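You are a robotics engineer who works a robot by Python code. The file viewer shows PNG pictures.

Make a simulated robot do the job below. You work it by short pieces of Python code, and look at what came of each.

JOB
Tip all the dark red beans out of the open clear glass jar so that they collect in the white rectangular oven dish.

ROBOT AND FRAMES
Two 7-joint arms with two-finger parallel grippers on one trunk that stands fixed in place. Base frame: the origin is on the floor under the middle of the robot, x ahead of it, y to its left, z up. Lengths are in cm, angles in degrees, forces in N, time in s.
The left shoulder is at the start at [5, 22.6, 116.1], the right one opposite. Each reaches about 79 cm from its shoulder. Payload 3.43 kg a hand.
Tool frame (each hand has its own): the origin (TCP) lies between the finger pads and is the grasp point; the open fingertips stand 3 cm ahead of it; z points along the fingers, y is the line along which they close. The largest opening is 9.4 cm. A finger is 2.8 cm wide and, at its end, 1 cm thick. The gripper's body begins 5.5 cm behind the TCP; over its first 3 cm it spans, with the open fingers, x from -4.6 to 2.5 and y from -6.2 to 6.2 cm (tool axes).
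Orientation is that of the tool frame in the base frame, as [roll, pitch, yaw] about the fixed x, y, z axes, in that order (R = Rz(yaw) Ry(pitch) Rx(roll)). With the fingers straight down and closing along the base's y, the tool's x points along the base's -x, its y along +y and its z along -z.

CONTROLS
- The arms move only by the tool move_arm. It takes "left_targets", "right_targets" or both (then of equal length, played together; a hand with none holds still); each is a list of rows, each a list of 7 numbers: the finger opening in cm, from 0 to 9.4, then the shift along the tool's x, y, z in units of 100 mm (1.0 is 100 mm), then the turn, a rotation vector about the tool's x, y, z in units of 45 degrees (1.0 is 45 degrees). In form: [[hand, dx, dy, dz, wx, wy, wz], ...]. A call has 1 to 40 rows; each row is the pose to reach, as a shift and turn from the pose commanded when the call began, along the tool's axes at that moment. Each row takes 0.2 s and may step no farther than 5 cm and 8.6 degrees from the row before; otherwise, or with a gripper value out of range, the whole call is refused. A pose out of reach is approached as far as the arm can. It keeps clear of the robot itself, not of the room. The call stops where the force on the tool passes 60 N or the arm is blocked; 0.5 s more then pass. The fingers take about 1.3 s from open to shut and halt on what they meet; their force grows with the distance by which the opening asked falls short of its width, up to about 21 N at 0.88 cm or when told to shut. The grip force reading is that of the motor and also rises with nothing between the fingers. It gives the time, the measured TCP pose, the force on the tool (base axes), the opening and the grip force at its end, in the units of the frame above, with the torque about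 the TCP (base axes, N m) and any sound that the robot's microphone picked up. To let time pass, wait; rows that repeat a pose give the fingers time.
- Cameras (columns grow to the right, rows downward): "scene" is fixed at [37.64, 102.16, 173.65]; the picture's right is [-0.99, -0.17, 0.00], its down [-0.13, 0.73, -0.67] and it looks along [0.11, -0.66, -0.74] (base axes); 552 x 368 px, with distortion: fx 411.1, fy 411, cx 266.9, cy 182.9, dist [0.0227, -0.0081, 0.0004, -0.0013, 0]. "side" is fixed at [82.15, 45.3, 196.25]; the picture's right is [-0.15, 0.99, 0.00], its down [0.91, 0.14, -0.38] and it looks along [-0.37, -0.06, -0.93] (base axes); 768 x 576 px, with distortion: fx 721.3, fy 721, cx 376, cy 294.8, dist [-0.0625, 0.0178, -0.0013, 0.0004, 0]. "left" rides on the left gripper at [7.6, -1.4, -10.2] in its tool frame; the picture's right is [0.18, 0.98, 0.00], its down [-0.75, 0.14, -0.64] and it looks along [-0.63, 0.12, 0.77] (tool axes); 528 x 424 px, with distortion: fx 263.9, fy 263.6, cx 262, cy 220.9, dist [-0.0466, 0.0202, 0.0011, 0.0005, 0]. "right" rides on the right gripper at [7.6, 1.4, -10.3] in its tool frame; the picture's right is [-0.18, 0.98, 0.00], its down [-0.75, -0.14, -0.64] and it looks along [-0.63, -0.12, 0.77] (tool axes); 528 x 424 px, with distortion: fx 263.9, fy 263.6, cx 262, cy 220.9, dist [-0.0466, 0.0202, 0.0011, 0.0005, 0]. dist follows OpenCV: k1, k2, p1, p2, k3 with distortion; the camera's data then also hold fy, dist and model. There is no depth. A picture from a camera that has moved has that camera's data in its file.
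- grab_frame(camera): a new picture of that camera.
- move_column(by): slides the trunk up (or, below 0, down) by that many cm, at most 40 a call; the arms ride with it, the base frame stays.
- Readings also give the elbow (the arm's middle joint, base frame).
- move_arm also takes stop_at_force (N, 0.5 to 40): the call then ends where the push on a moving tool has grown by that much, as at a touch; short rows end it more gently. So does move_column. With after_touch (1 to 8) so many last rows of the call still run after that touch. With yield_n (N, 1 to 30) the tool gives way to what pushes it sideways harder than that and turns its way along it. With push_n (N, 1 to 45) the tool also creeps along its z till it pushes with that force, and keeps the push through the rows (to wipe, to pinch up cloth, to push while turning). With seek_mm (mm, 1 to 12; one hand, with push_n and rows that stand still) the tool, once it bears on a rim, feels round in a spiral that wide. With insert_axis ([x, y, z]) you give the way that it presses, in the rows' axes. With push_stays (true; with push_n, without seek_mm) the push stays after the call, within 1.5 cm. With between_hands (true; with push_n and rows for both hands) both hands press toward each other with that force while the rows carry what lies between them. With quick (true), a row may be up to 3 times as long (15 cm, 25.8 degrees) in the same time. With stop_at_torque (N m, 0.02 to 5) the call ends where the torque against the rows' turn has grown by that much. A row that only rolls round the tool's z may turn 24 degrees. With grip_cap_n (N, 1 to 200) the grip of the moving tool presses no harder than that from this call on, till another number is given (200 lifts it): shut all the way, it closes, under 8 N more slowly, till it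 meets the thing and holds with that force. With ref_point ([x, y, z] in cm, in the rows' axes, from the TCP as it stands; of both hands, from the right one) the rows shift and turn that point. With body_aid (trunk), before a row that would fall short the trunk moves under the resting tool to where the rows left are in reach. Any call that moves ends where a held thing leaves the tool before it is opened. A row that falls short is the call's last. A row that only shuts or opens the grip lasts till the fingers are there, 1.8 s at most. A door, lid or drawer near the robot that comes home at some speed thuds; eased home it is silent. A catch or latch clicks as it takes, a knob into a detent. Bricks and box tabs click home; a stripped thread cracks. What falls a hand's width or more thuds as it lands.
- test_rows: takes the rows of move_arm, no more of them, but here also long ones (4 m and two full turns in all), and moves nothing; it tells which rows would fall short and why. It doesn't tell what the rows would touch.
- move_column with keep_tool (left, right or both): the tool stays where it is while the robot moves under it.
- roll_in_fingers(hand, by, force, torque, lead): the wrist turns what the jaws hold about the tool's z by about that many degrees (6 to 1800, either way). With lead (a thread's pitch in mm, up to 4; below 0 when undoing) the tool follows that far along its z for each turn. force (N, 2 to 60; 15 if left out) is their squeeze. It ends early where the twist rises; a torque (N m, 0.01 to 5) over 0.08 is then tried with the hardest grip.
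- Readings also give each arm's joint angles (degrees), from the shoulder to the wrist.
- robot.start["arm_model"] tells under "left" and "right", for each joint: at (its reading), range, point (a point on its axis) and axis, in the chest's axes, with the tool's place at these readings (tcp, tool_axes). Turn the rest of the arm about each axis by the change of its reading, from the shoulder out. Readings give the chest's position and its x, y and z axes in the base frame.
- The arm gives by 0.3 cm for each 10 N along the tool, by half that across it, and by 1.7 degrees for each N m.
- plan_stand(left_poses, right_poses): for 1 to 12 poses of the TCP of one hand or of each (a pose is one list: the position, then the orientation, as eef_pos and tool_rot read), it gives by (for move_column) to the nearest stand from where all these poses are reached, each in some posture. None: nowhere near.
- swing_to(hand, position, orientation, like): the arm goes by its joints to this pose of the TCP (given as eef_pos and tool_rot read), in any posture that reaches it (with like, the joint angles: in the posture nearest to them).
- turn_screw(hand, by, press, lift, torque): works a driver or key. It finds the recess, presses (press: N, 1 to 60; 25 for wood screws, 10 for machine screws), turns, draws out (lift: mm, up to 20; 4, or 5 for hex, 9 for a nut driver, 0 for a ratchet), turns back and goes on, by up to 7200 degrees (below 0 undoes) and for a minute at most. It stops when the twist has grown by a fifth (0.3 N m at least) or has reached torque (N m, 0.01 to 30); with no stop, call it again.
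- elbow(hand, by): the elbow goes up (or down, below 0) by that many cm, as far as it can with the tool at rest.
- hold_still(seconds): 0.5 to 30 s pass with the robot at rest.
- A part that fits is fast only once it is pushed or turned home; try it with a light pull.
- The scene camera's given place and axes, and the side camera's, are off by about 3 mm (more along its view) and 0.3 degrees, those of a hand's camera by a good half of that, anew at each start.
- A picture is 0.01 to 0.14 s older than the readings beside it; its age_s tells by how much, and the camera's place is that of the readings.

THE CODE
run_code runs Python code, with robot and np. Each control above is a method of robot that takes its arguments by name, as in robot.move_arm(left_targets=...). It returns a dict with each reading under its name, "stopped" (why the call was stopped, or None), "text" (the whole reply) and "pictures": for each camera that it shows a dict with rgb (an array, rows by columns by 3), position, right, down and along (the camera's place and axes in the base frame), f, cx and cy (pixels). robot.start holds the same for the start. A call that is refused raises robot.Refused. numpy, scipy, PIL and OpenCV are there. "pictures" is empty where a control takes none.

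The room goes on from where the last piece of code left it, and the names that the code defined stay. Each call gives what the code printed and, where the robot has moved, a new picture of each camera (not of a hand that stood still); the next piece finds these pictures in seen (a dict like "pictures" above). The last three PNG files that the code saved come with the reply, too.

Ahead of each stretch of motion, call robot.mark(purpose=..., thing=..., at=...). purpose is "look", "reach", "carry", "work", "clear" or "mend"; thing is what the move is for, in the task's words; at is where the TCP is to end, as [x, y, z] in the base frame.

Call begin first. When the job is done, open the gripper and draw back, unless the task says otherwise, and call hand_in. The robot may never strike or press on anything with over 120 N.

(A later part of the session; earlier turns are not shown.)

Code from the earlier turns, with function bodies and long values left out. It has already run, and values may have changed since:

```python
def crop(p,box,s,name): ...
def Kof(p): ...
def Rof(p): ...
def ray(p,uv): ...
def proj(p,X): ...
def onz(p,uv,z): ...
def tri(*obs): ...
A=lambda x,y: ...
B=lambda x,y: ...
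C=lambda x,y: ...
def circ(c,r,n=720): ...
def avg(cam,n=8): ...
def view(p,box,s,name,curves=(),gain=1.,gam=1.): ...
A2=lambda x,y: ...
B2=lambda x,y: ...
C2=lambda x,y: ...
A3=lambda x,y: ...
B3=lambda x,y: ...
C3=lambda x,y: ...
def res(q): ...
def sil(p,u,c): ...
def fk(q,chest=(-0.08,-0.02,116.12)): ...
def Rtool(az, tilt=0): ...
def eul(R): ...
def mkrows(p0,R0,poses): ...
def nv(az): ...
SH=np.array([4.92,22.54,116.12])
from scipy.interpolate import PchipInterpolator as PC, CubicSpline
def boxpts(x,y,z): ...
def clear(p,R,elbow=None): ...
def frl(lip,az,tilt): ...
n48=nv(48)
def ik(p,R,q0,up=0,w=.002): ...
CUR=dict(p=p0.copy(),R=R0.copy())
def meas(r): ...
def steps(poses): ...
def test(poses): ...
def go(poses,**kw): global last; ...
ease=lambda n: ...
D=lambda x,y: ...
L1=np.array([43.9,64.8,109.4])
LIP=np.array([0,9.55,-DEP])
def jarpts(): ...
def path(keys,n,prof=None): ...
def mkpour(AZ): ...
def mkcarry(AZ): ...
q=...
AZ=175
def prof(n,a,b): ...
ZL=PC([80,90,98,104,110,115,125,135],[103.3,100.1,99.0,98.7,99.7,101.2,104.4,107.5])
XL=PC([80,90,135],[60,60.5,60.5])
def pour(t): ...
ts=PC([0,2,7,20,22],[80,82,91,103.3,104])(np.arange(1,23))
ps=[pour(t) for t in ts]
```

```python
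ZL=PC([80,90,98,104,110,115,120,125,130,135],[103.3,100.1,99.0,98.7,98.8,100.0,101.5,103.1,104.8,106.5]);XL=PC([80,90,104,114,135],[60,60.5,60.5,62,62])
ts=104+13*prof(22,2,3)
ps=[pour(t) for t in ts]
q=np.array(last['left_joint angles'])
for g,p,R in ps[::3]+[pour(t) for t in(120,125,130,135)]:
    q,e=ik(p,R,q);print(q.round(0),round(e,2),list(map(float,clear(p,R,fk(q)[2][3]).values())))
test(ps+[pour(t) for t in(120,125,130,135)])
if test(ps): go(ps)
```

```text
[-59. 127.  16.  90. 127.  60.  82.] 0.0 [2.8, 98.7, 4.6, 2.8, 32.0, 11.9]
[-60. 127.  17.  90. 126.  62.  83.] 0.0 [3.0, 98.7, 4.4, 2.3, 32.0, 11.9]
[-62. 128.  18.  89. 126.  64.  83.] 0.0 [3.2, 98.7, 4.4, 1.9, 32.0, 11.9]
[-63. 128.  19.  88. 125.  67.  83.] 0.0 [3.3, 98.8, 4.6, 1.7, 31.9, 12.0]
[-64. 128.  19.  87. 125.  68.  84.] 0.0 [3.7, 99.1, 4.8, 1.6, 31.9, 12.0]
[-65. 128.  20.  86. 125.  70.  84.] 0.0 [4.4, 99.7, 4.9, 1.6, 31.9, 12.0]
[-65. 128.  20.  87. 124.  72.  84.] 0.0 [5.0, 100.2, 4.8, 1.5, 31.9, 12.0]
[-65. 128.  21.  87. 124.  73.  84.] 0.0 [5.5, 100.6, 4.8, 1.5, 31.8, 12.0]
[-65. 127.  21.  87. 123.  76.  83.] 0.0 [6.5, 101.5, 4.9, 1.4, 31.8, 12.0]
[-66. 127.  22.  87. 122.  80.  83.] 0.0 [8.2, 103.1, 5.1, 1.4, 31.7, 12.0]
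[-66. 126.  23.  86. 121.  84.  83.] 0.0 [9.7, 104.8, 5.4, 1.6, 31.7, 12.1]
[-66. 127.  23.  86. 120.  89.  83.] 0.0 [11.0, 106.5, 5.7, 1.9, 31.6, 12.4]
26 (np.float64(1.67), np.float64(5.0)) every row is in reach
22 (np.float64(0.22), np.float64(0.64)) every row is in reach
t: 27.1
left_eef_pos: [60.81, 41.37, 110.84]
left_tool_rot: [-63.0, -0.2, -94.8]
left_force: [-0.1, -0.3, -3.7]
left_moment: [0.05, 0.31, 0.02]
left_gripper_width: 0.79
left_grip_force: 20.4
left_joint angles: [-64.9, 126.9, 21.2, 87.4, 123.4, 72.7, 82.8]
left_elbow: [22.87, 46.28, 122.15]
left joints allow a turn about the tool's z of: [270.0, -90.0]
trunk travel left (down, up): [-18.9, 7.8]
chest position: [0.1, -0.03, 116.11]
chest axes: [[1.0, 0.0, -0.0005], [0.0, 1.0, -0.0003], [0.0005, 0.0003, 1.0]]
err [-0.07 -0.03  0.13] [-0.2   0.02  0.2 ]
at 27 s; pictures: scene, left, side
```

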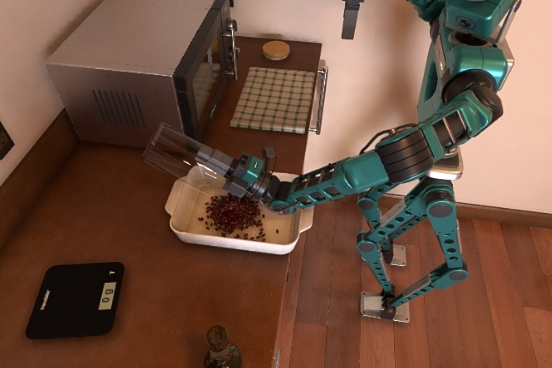

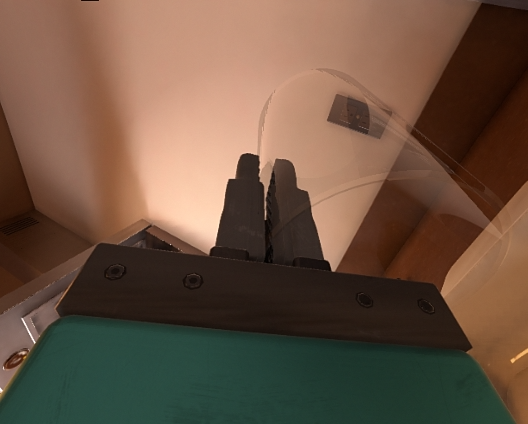

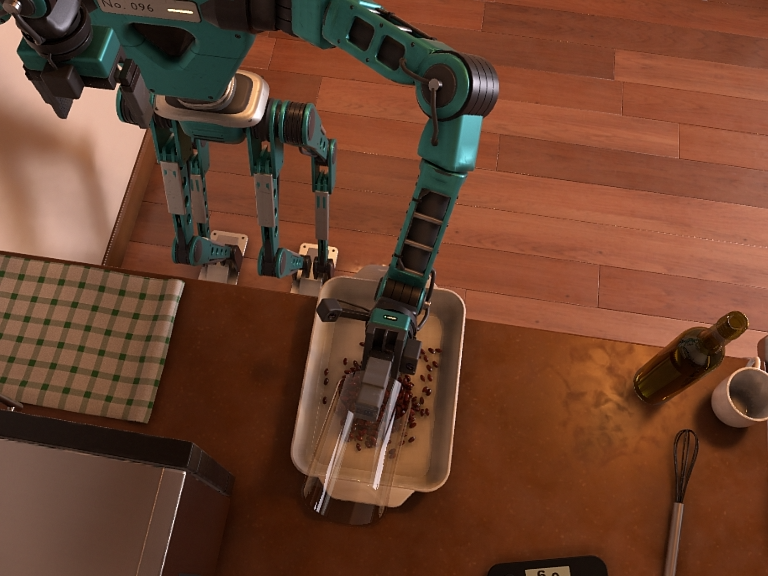

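```python
a,b,c_=avg('side',4),avg('scene',4),avg('left',6)
view(a,(270,260,490,540),4,'a.png',gain=1.6,gam=.8);view(b,(130,110,330,270),6,'b.png',gain=1.5,gam=.8);view(c_,(200,50,528,370),3,'c.png',gain=1.6,gam=.7)
PL=np.array([44.3,66.55,104.4])
ck=mkcarry(AZ)
back=[(CUR['p'],AZ,117),(frl([61,41.3,101],AZ,102),AZ,102),(frl([60,41.3,103.8],AZ,80),AZ,80)]+ck[-2::-1]+[(np.array([44.25,66.4,105.4]),48,0)]
ps=path(back,40,prof(40,4,7));q=np.array(last['left_joint angles'])
for i,(g,p,R) in enumerate(ps):
    q,e=ik(p,R,q)
    if i%2: print(i,p.round(1),q.round(0),round(e,2),list(map(float,clear(p,R,fk(q)[2][3]).values())))
test(ps)
```

```text
side 0.6018774616253877 None
scene 0.6199757374872593 None
left 3.3744300567947163 None
1 [ 61.4  41.3 110.8] [-62. 127.  20.  88. 124.  67.  83.] 0.0 [5.2, 100.6, 5.2, 2.6, 31.9, 12.0]
3 [ 62.7  41.1 111.1] [-53. 128.  15.  91. 128.  52.  82.] 0.0 [4.5, 101.1, 7.4, 6.2, 32.2, 11.9]
5 [ 64.4  41.  111.9] [-46. 132.  12.  89. 133.  35.  84.] 0.0 [3.9, 101.9, 11.6, 11.2, 32.5, 11.9]
7 [ 65.4  40.8 113.2] [-41. 136.  11.  85. 134.  16.  88.] 0.0 [3.2, 100.8, 13.7, 16.8, 33.0, 11.8]
9 [ 65.6  40.7 114.9] [-39. 136.  17.  79. 135.  -7.  87.] 0.0 [2.5, 100.7, 16.5, 22.7, 33.6, 11.7]
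11 [ 64.7  40.7 116. ] [-41. 136.  25.  70. 139. -30.  78.] 0.0 [2.7, 100.6, 19.2, 27.0, 33.9, 11.2]
13 [ 63.4  40.7 116.6] [-43. 138.  29.  62. 143. -48.  71.] 0.0 [4.7, 100.8, 20.7, 29.2, 33.0, 11.5]
15 [ 61.   42.2 117. ] [-44. 137.  31.  56. 145. -61.  61.] 0.0 [6.8, 101.2, 21.4, 30.0, 30.5, 14.2]
17 [ 57.8  44.8 117.3] [-44. 136.  32.  50. 145. -74.  48.] 0.0 [5.6, 101.8, 22.0, 30.3, 26.8, 19.0]
19 [ 54.6  47.7 117.5] [-45. 135.  32.  45. 144. -85.  35.] 0.0 [4.4, 102.3, 22.7, 30.4, 23.1, 24.1]
21 [ 52.3  50.  117.5] [-46. 135.  32.  40. 142. -93.  22.] 0.0 [4.8, 102.7, 23.3, 30.3, 20.4, 28.2]
23 [ 50.4  51.9 117.1] [-47. 134.  31.  37. 139. -97.   8.] 0.0 [5.3, 102.7, 23.6, 30.0, 18.0, 31.7]
25 [ 48.8  53.7 116.4] [ -47.  134.   30.   36.  135. -100.   -5.] 0.0 [5.5, 102.5, 23.7, 29.8, 15.8, 34.8]
27 [ 47.4  55.6 115.7] [ -47.  132.   30.   37.  131. -100.  -18.] 0.0 [5.3, 102.2, 23.3, 29.6, 13.7, 37.4]
29 [ 46.3  57.5 114.8] [-46. 130.  29.  38. 128. -99. -31.] 0.0 [5.5, 101.6, 22.5, 29.3, 11.7, 39.7]
31 [ 45.4  59.6 113.6] [-45. 128.  29.  39. 125. -97. -45.] 0.0 [6.6, 100.8, 21.3, 28.8, 9.8, 41.6]
33 [ 44.5  61.9 112.1] [-47. 126.  29.  37. 123. -96. -60.] 0.0 [8.1, 99.4, 19.9, 27.8, 7.8, 43.5]
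35 [ 43.9  64.4 110. ] [-53. 125.  31.  32. 123. -94. -75.] 0.0 [10.0, 97.4, 18.5, 26.3, 5.9, 45.2]
37 [ 44.1  65.9 107. ] [-61. 125.  32.  25. 126. -92. -80.] 0.0 [11.6, 94.4, 16.3, 23.8, 4.4, 46.5]
39 [ 44.2  66.4 105.4] [-65. 126.  34.  21. 128. -91. -82.] 0.0 [12.1, 92.8, 15.2, 22.4, 3.8, 46.8]
40 (np.float64(2.22), np.float64(6.91)) every row is in reach
at 28 s; pictures: scene, side, a.png, b.png, c.png
```

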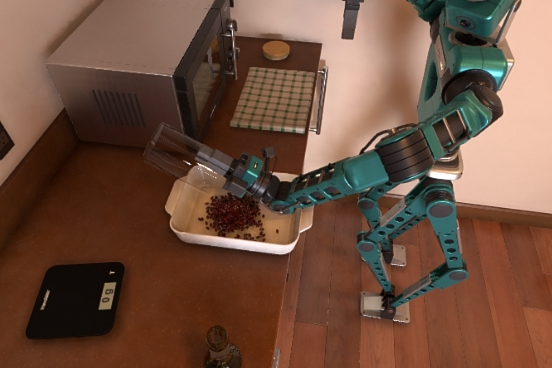

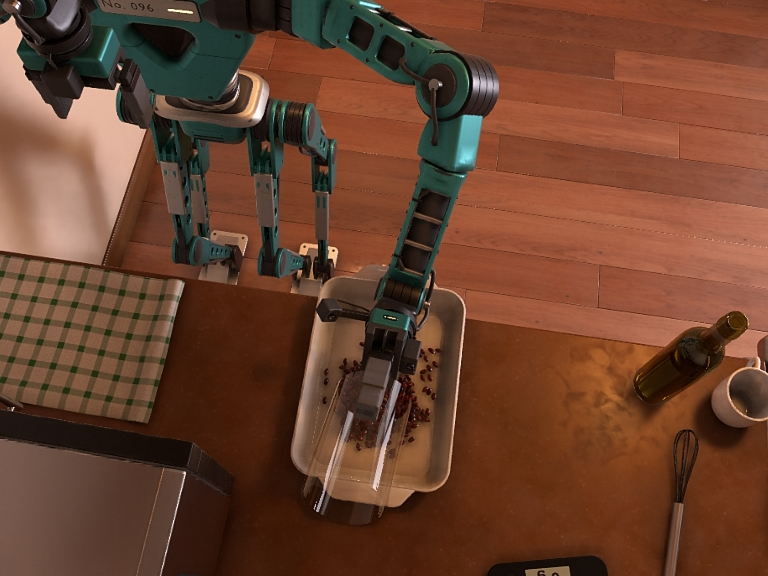

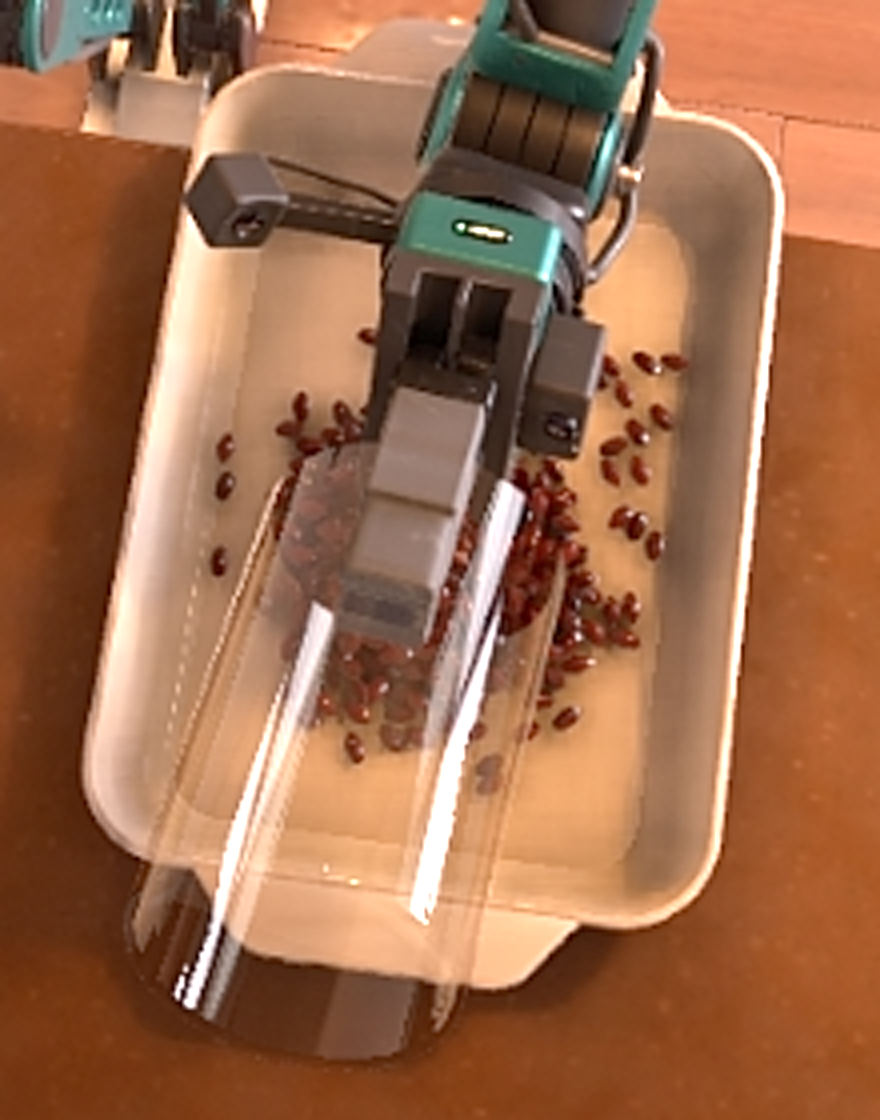

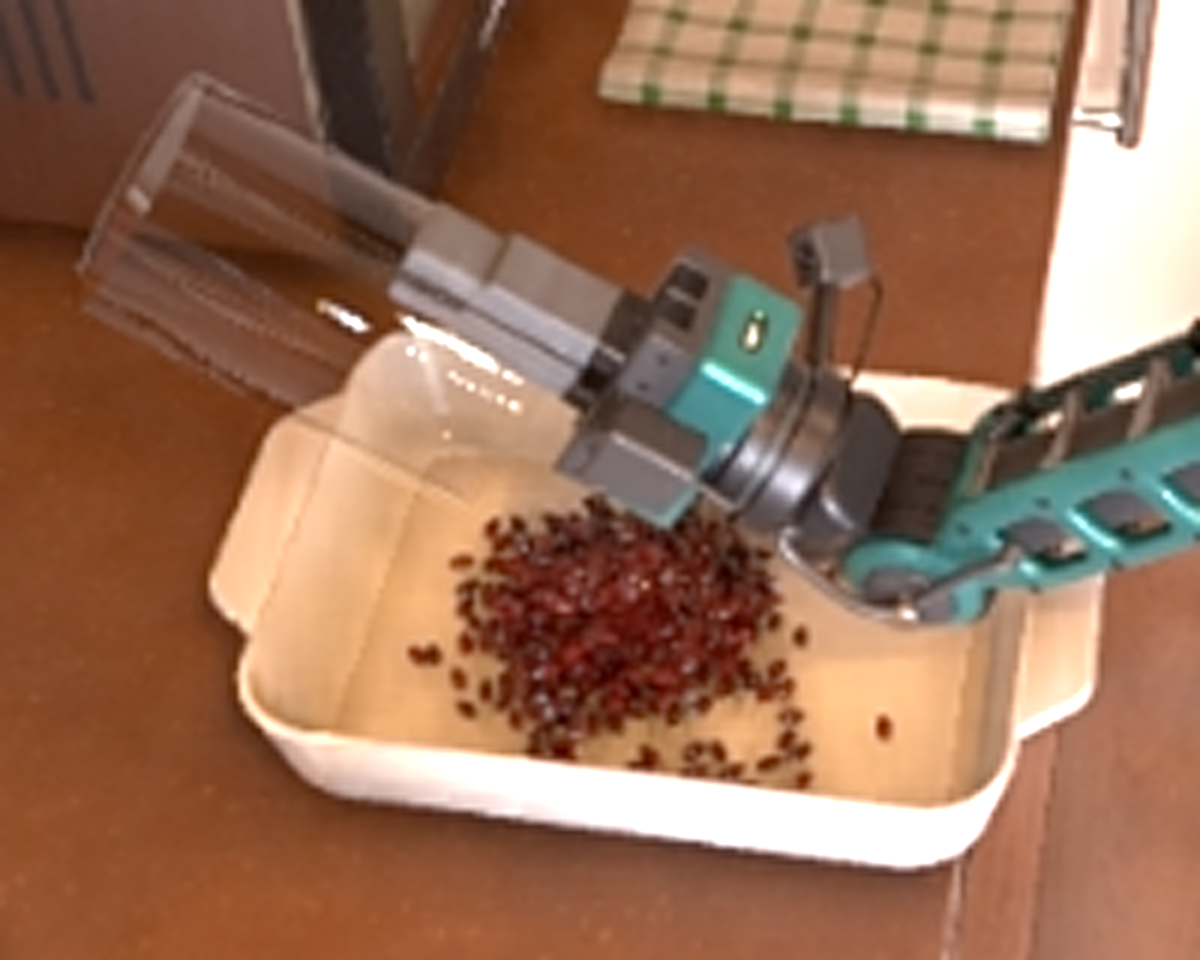

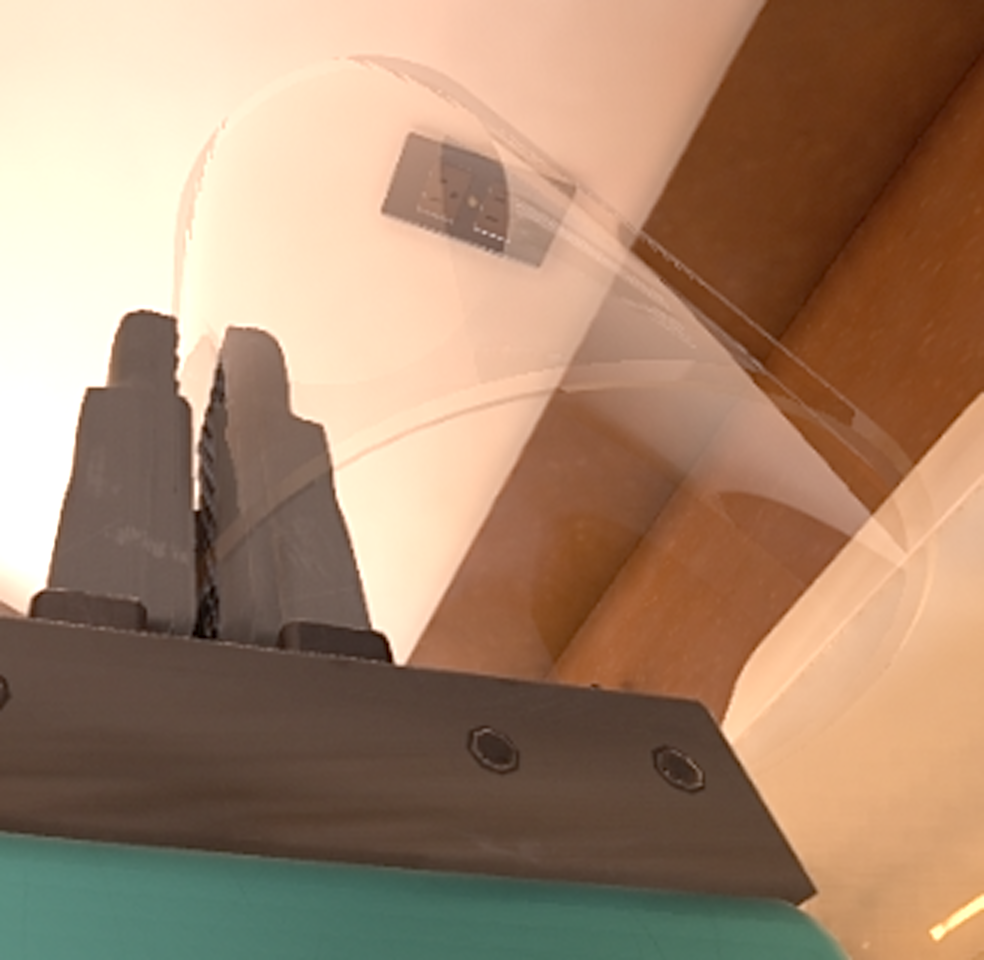

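```python
PL=np.array([44.5,66.2,104.4])
back[-1]=(np.array([44.45,66.05,105.4]),48,0);back[-2]=(np.array([44.3,64.6,109.4]),48,0)
ps=path(back,40,prof(40,4,7))
if test(ps):
    robot.mark(purpose='carry',thing='empty glass jar, back to its place',at=PL.tolist())
    go(ps)
```

```text
40 (np.float64(2.22), np.float64(6.91)) every row is in reach
t: 36.9
left_eef_pos: [44.41, 66.0, 105.48]
left_tool_rot: [-180.0, 0.0, 138.1]
left_force: [0.6, -0.2, -3.4]
left_moment: [-0.11, 0.17, -0.02]
left_gripper_width: 0.79
left_grip_force: 21.4
left_joint angles: [-62.9, 123.9, 37.2, 26.2, 122.9, -90.8, -78.3]
left_elbow: [21.78, 47.1, 122.68]
left joints allow a turn about the tool's z of: [90.0, -250.0]
trunk travel left (down, up): [-18.9, 7.8]
chest position: [0.09, -0.02, 116.15]
chest axes: [[1.0, 0.0, -0.0004], [0.0, 1.0, -0.0004], [0.0004, 0.0004, 1.0]]
err [-0.04 -0.05  0.08] [-0.   0.   0.1]
at 37 s; pictures: scene, left, side
```

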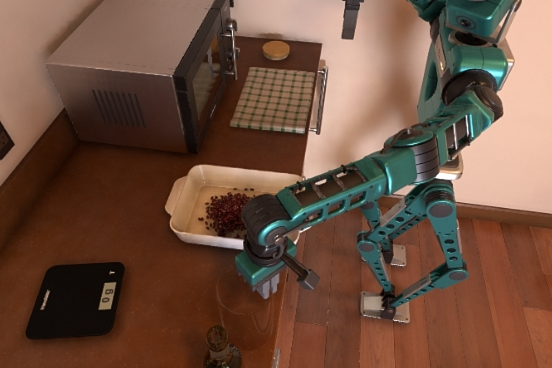

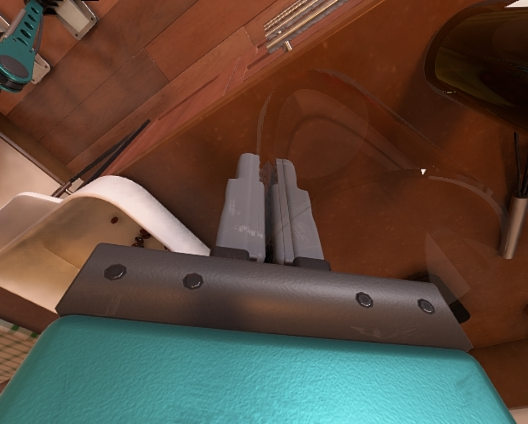

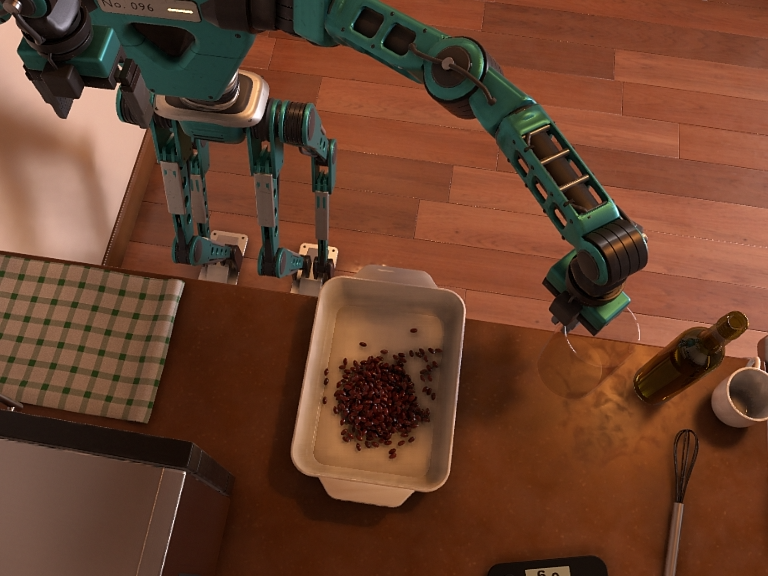

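```python
a=CUR['p'].copy();b=np.array([44.45,66.05,104.2])
ps=[(0,a+(b-a)*s,Rtool(48)) for s in(.25,.5,.7,.85,.95,1)]
if test(ps): go(ps,stop_at_force=4)
```

```text
6 (np.float64(0.3), np.float64(0.0)) every row is in reach
t: 38.3
left_eef_pos: [44.38, 66.03, 104.41]
left_tool_rot: [179.9, -0.1, 138.1]
left_force: [-0.7, 1.1, 0.2]
left_moment: [-0.05, 0.06, 0.03]
left_gripper_width: 0.79
left_grip_force: 20.8
left_joint angles: [-63.1, 123.0, 37.1, 28.3, 122.7, -89.1, -77.5]
left_elbow: [21.31, 47.53, 122.88]
left joints allow a turn about the tool's z of: [90.0, -250.0]
trunk travel left (down, up): [-18.9, 7.8]
chest position: [0.0, 0.04, 116.26]
chest axes: [[1.0, 0.0, 0.0], [0.0, 1.0, -0.0001], [0.0, 0.0001, 1.0]]
err [-0.07 -0.02  0.21] [0.14 0.01 0.1 ]
at 38 s; pictures: scene, left, side
```

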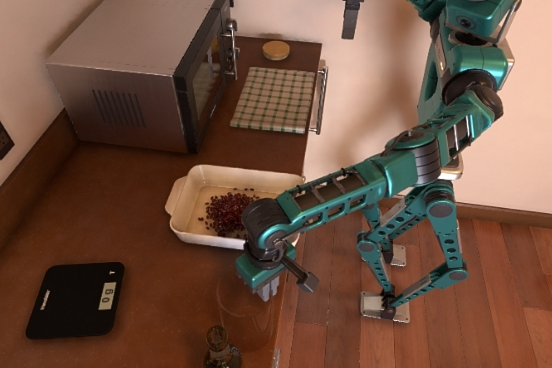

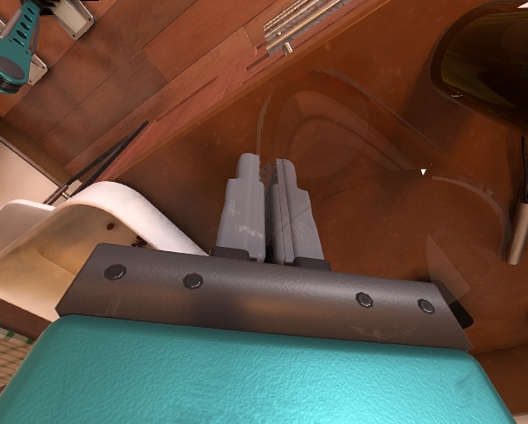

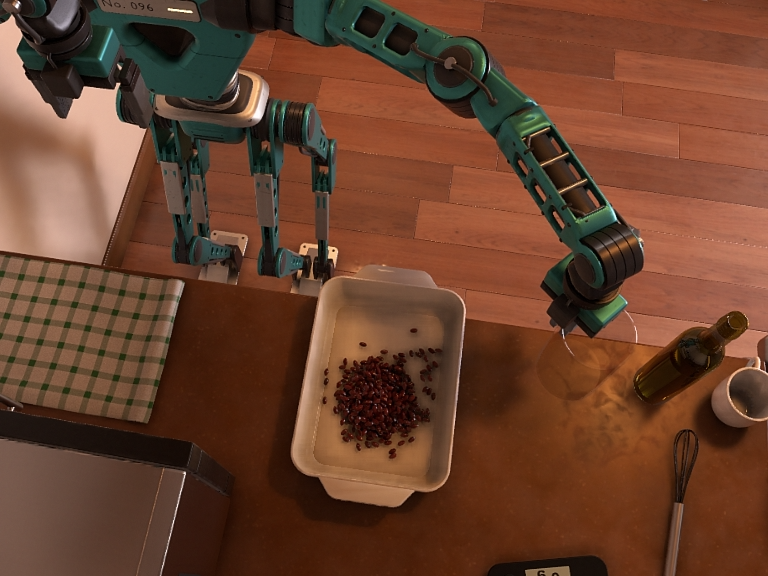

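```python
a=CUR['p'].copy();END=np.array([35.5,54,122.])
robot.mark(purpose='clear',thing='empty glass jar',at=END.tolist())
r=go([(7.5,a,Rtool(48))])
ks=[(a,48,0),(a+[0,0,4.5]-.5*n48,48,0),(a+[0,0,9]-1.8*n48,48,0),(a+[0,0,13]-5.5*n48,48,0),(END,48,0)]
ps=[(7.5 if p[2]<114 else 9.4,p,R) for _,p,R in path(ks,14,prof(14,6,4))]
print([(round(float(p[2]),1),round(float((a-p)@n48),1),round(float(np.linalg.norm(p+[0,0,19]-SH)),1)) for _,p,_ in ps])
if r['left_gripper_width']>7 and test(ps):
    go(ps)
    a_,b_=avg('side',4),avg('scene',4)
    view(a_,(250,230,768,560),3,'a.png',[circ([47.4,70.18,108],4.84,40)],gain=1.5,gam=.8);view(b_,(130,140,420,368),4,'b.png',gain=1.5,gam=.8)
```

```text
t: 39.7
left_eef_pos: [44.31, 66.06, 104.24]
left_tool_rot: [180.0, 0.0, 138.1]
left_force: [0.3, -0.2, 0.3]
left_mean force: [0.04, 0.09, -0.06]
left_moment: [0.02, 0.01, -0.02]
left_gripper_width: 7.54
left_grip_force: 0.1
left_joint angles: [-63.7, 123.1, 37.3, 27.7, 122.9, -89.2, -77.8]
left_elbow: [21.33, 47.24, 122.6]
left joints allow a turn about the tool's z of: [90.0, -250.0]
trunk travel left (down, up): [-18.9, 7.8]
chest position: [0.0, 0.03, 116.25]
chest axes: [[1.0, 0.0, 0.0], [0.0, 1.0, 0.0], [0.0, 0.0, 1.0]]
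err [-0.14  0.01  0.04] [ 0.  -0.   0.1]
[(104.5, 0.0, 59.2), (105.5, 0.1, 59.3), (106.9, 0.2, 59.4), (108.8, 0.5, 59.4), (111.1, 1.0, 59.4), (113.3, 1.9, 59.2), (115.3, 3.3, 58.4), (116.9, 5.2, 57.2), (118.3, 7.1, 55.9), (119.6, 9.1, 54.6), (120.7, 11.2, 53.1), (121.4, 13.1, 51.8), (121.9, 14.5, 50.8), (122.0, 14.9, 50.4)]
14 (np.float64(2.52), np.float64(0.0)) every row is in reach
t: 42.9
left_eef_pos: [35.33, 53.99, 122.05]
left_tool_rot: [179.8, 0.0, 138.1]
left_force: [1.1, 0.7, 0.9]
left_moment: [0.0, 0.0, 0.0]
left_gripper_width: 9.39
left_grip_force: 0.1
left_joint angles: [-3.6, 120.5, 14.2, 73.5, 117.3, -106.4, -49.3]
left_elbow: [7.82, 48.6, 131.86]
left joints allow a turn about the tool's z of: [120.0, -240.0]
trunk travel left (down, up): [-18.9, 7.8]
chest position: [-0.01, 0.02, 116.21]
chest axes: [[1.0, 0.0, 0.0001], [0.0, 1.0, 0.0001], [-0.0001, -0.0001, 1.0]]
err [-0.17 -0.01  0.05] [ 0.15 -0.13  0.1 ]
side 0.6007585497795251 None
scene 0.6202037674465318 None
at 43 s; pictures: scene, left, side, a.png, b.png
```

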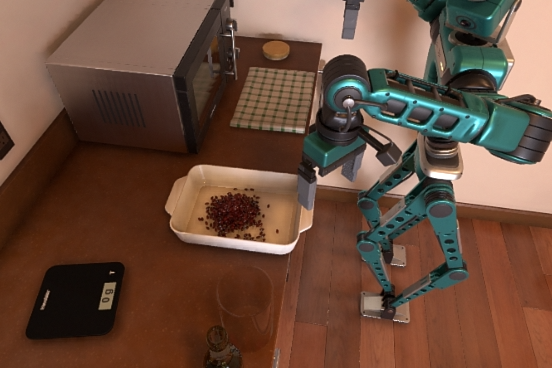

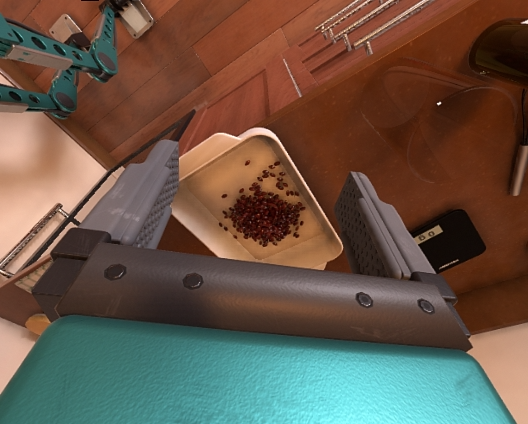

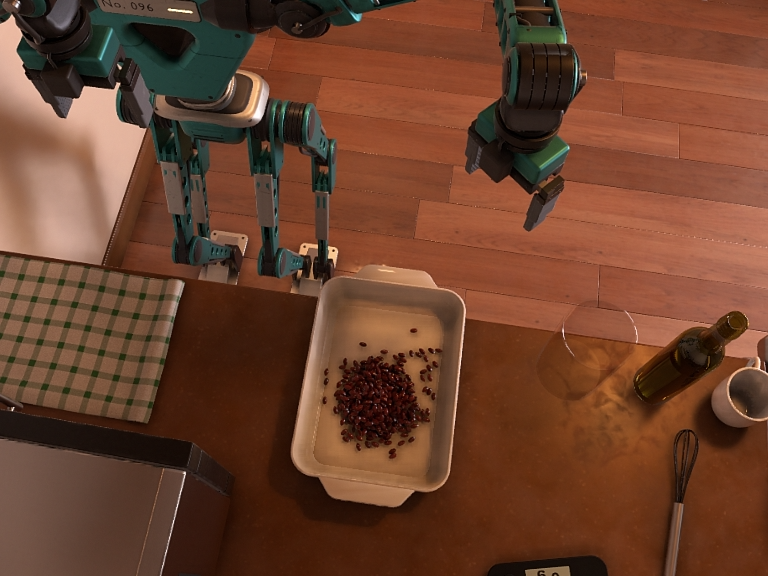

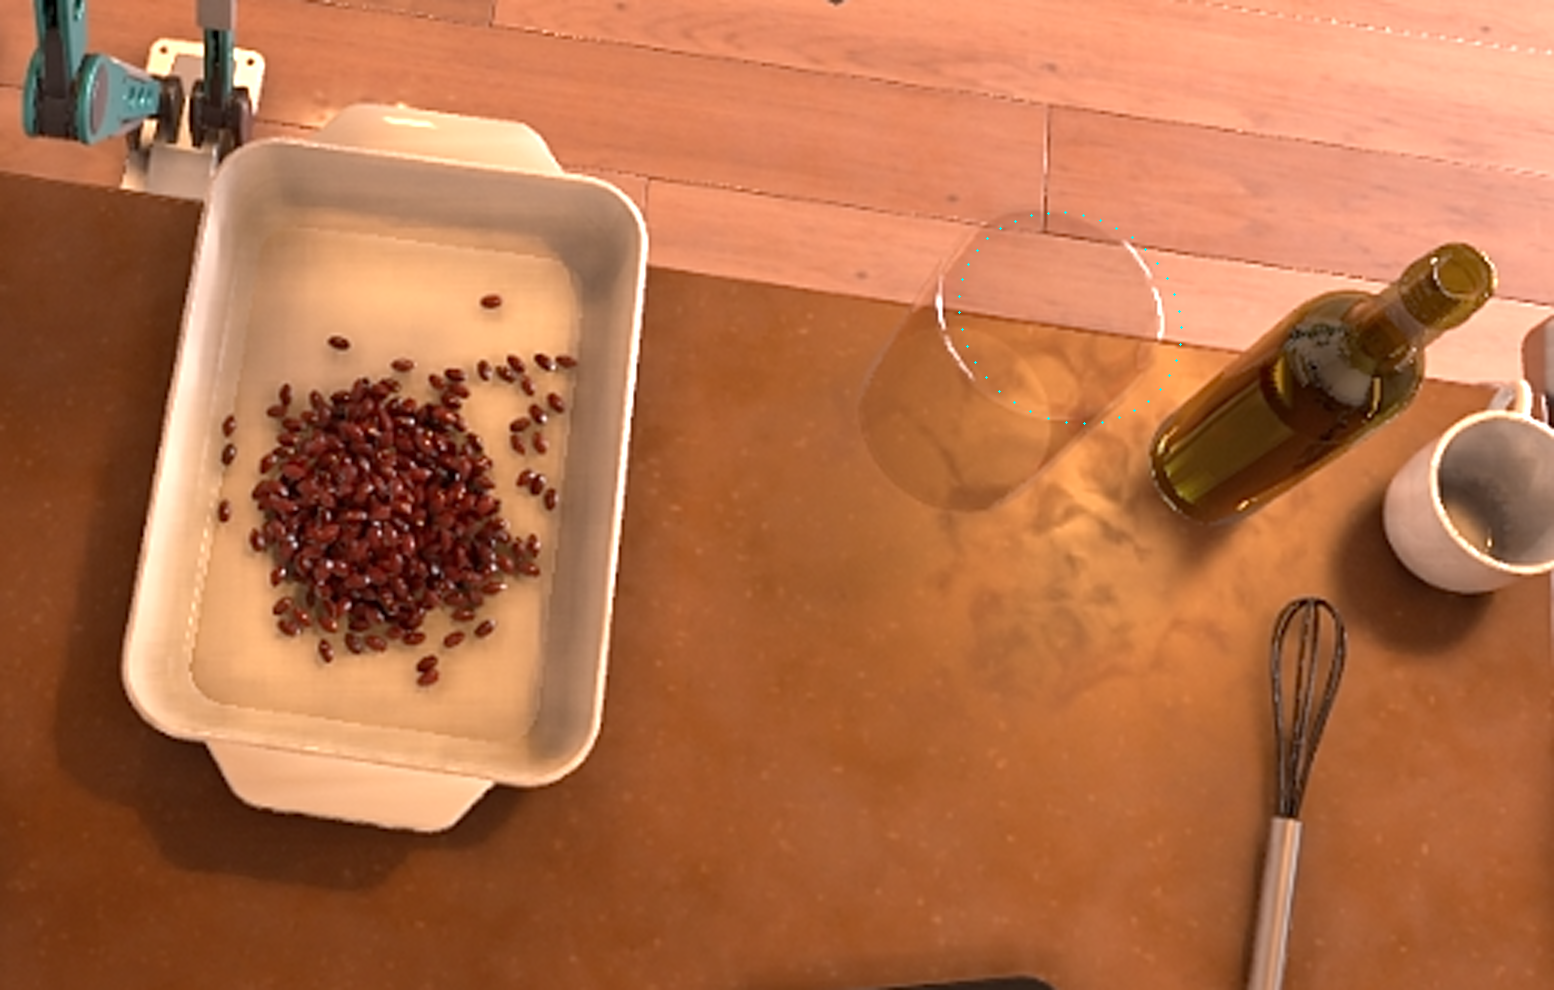

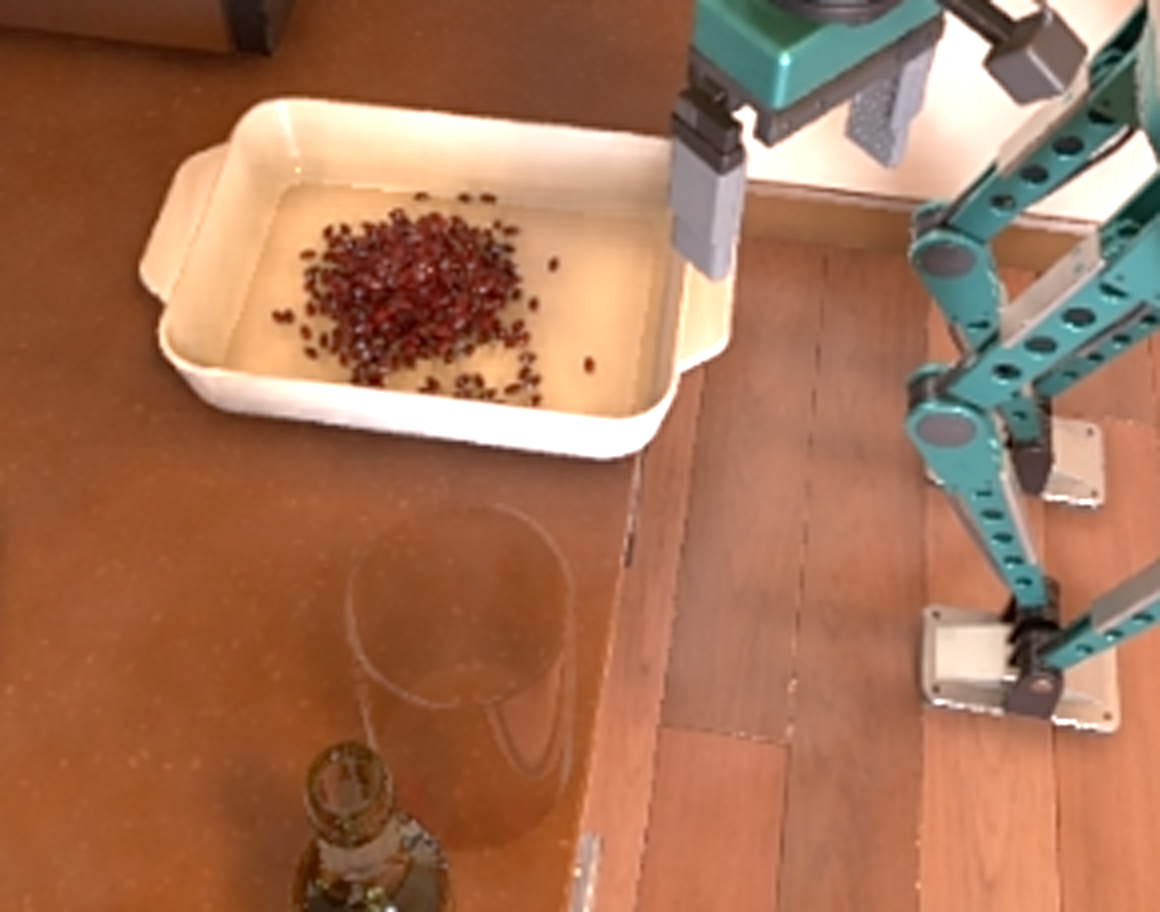

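Request:
hand_in()

```text
Handed in.
```

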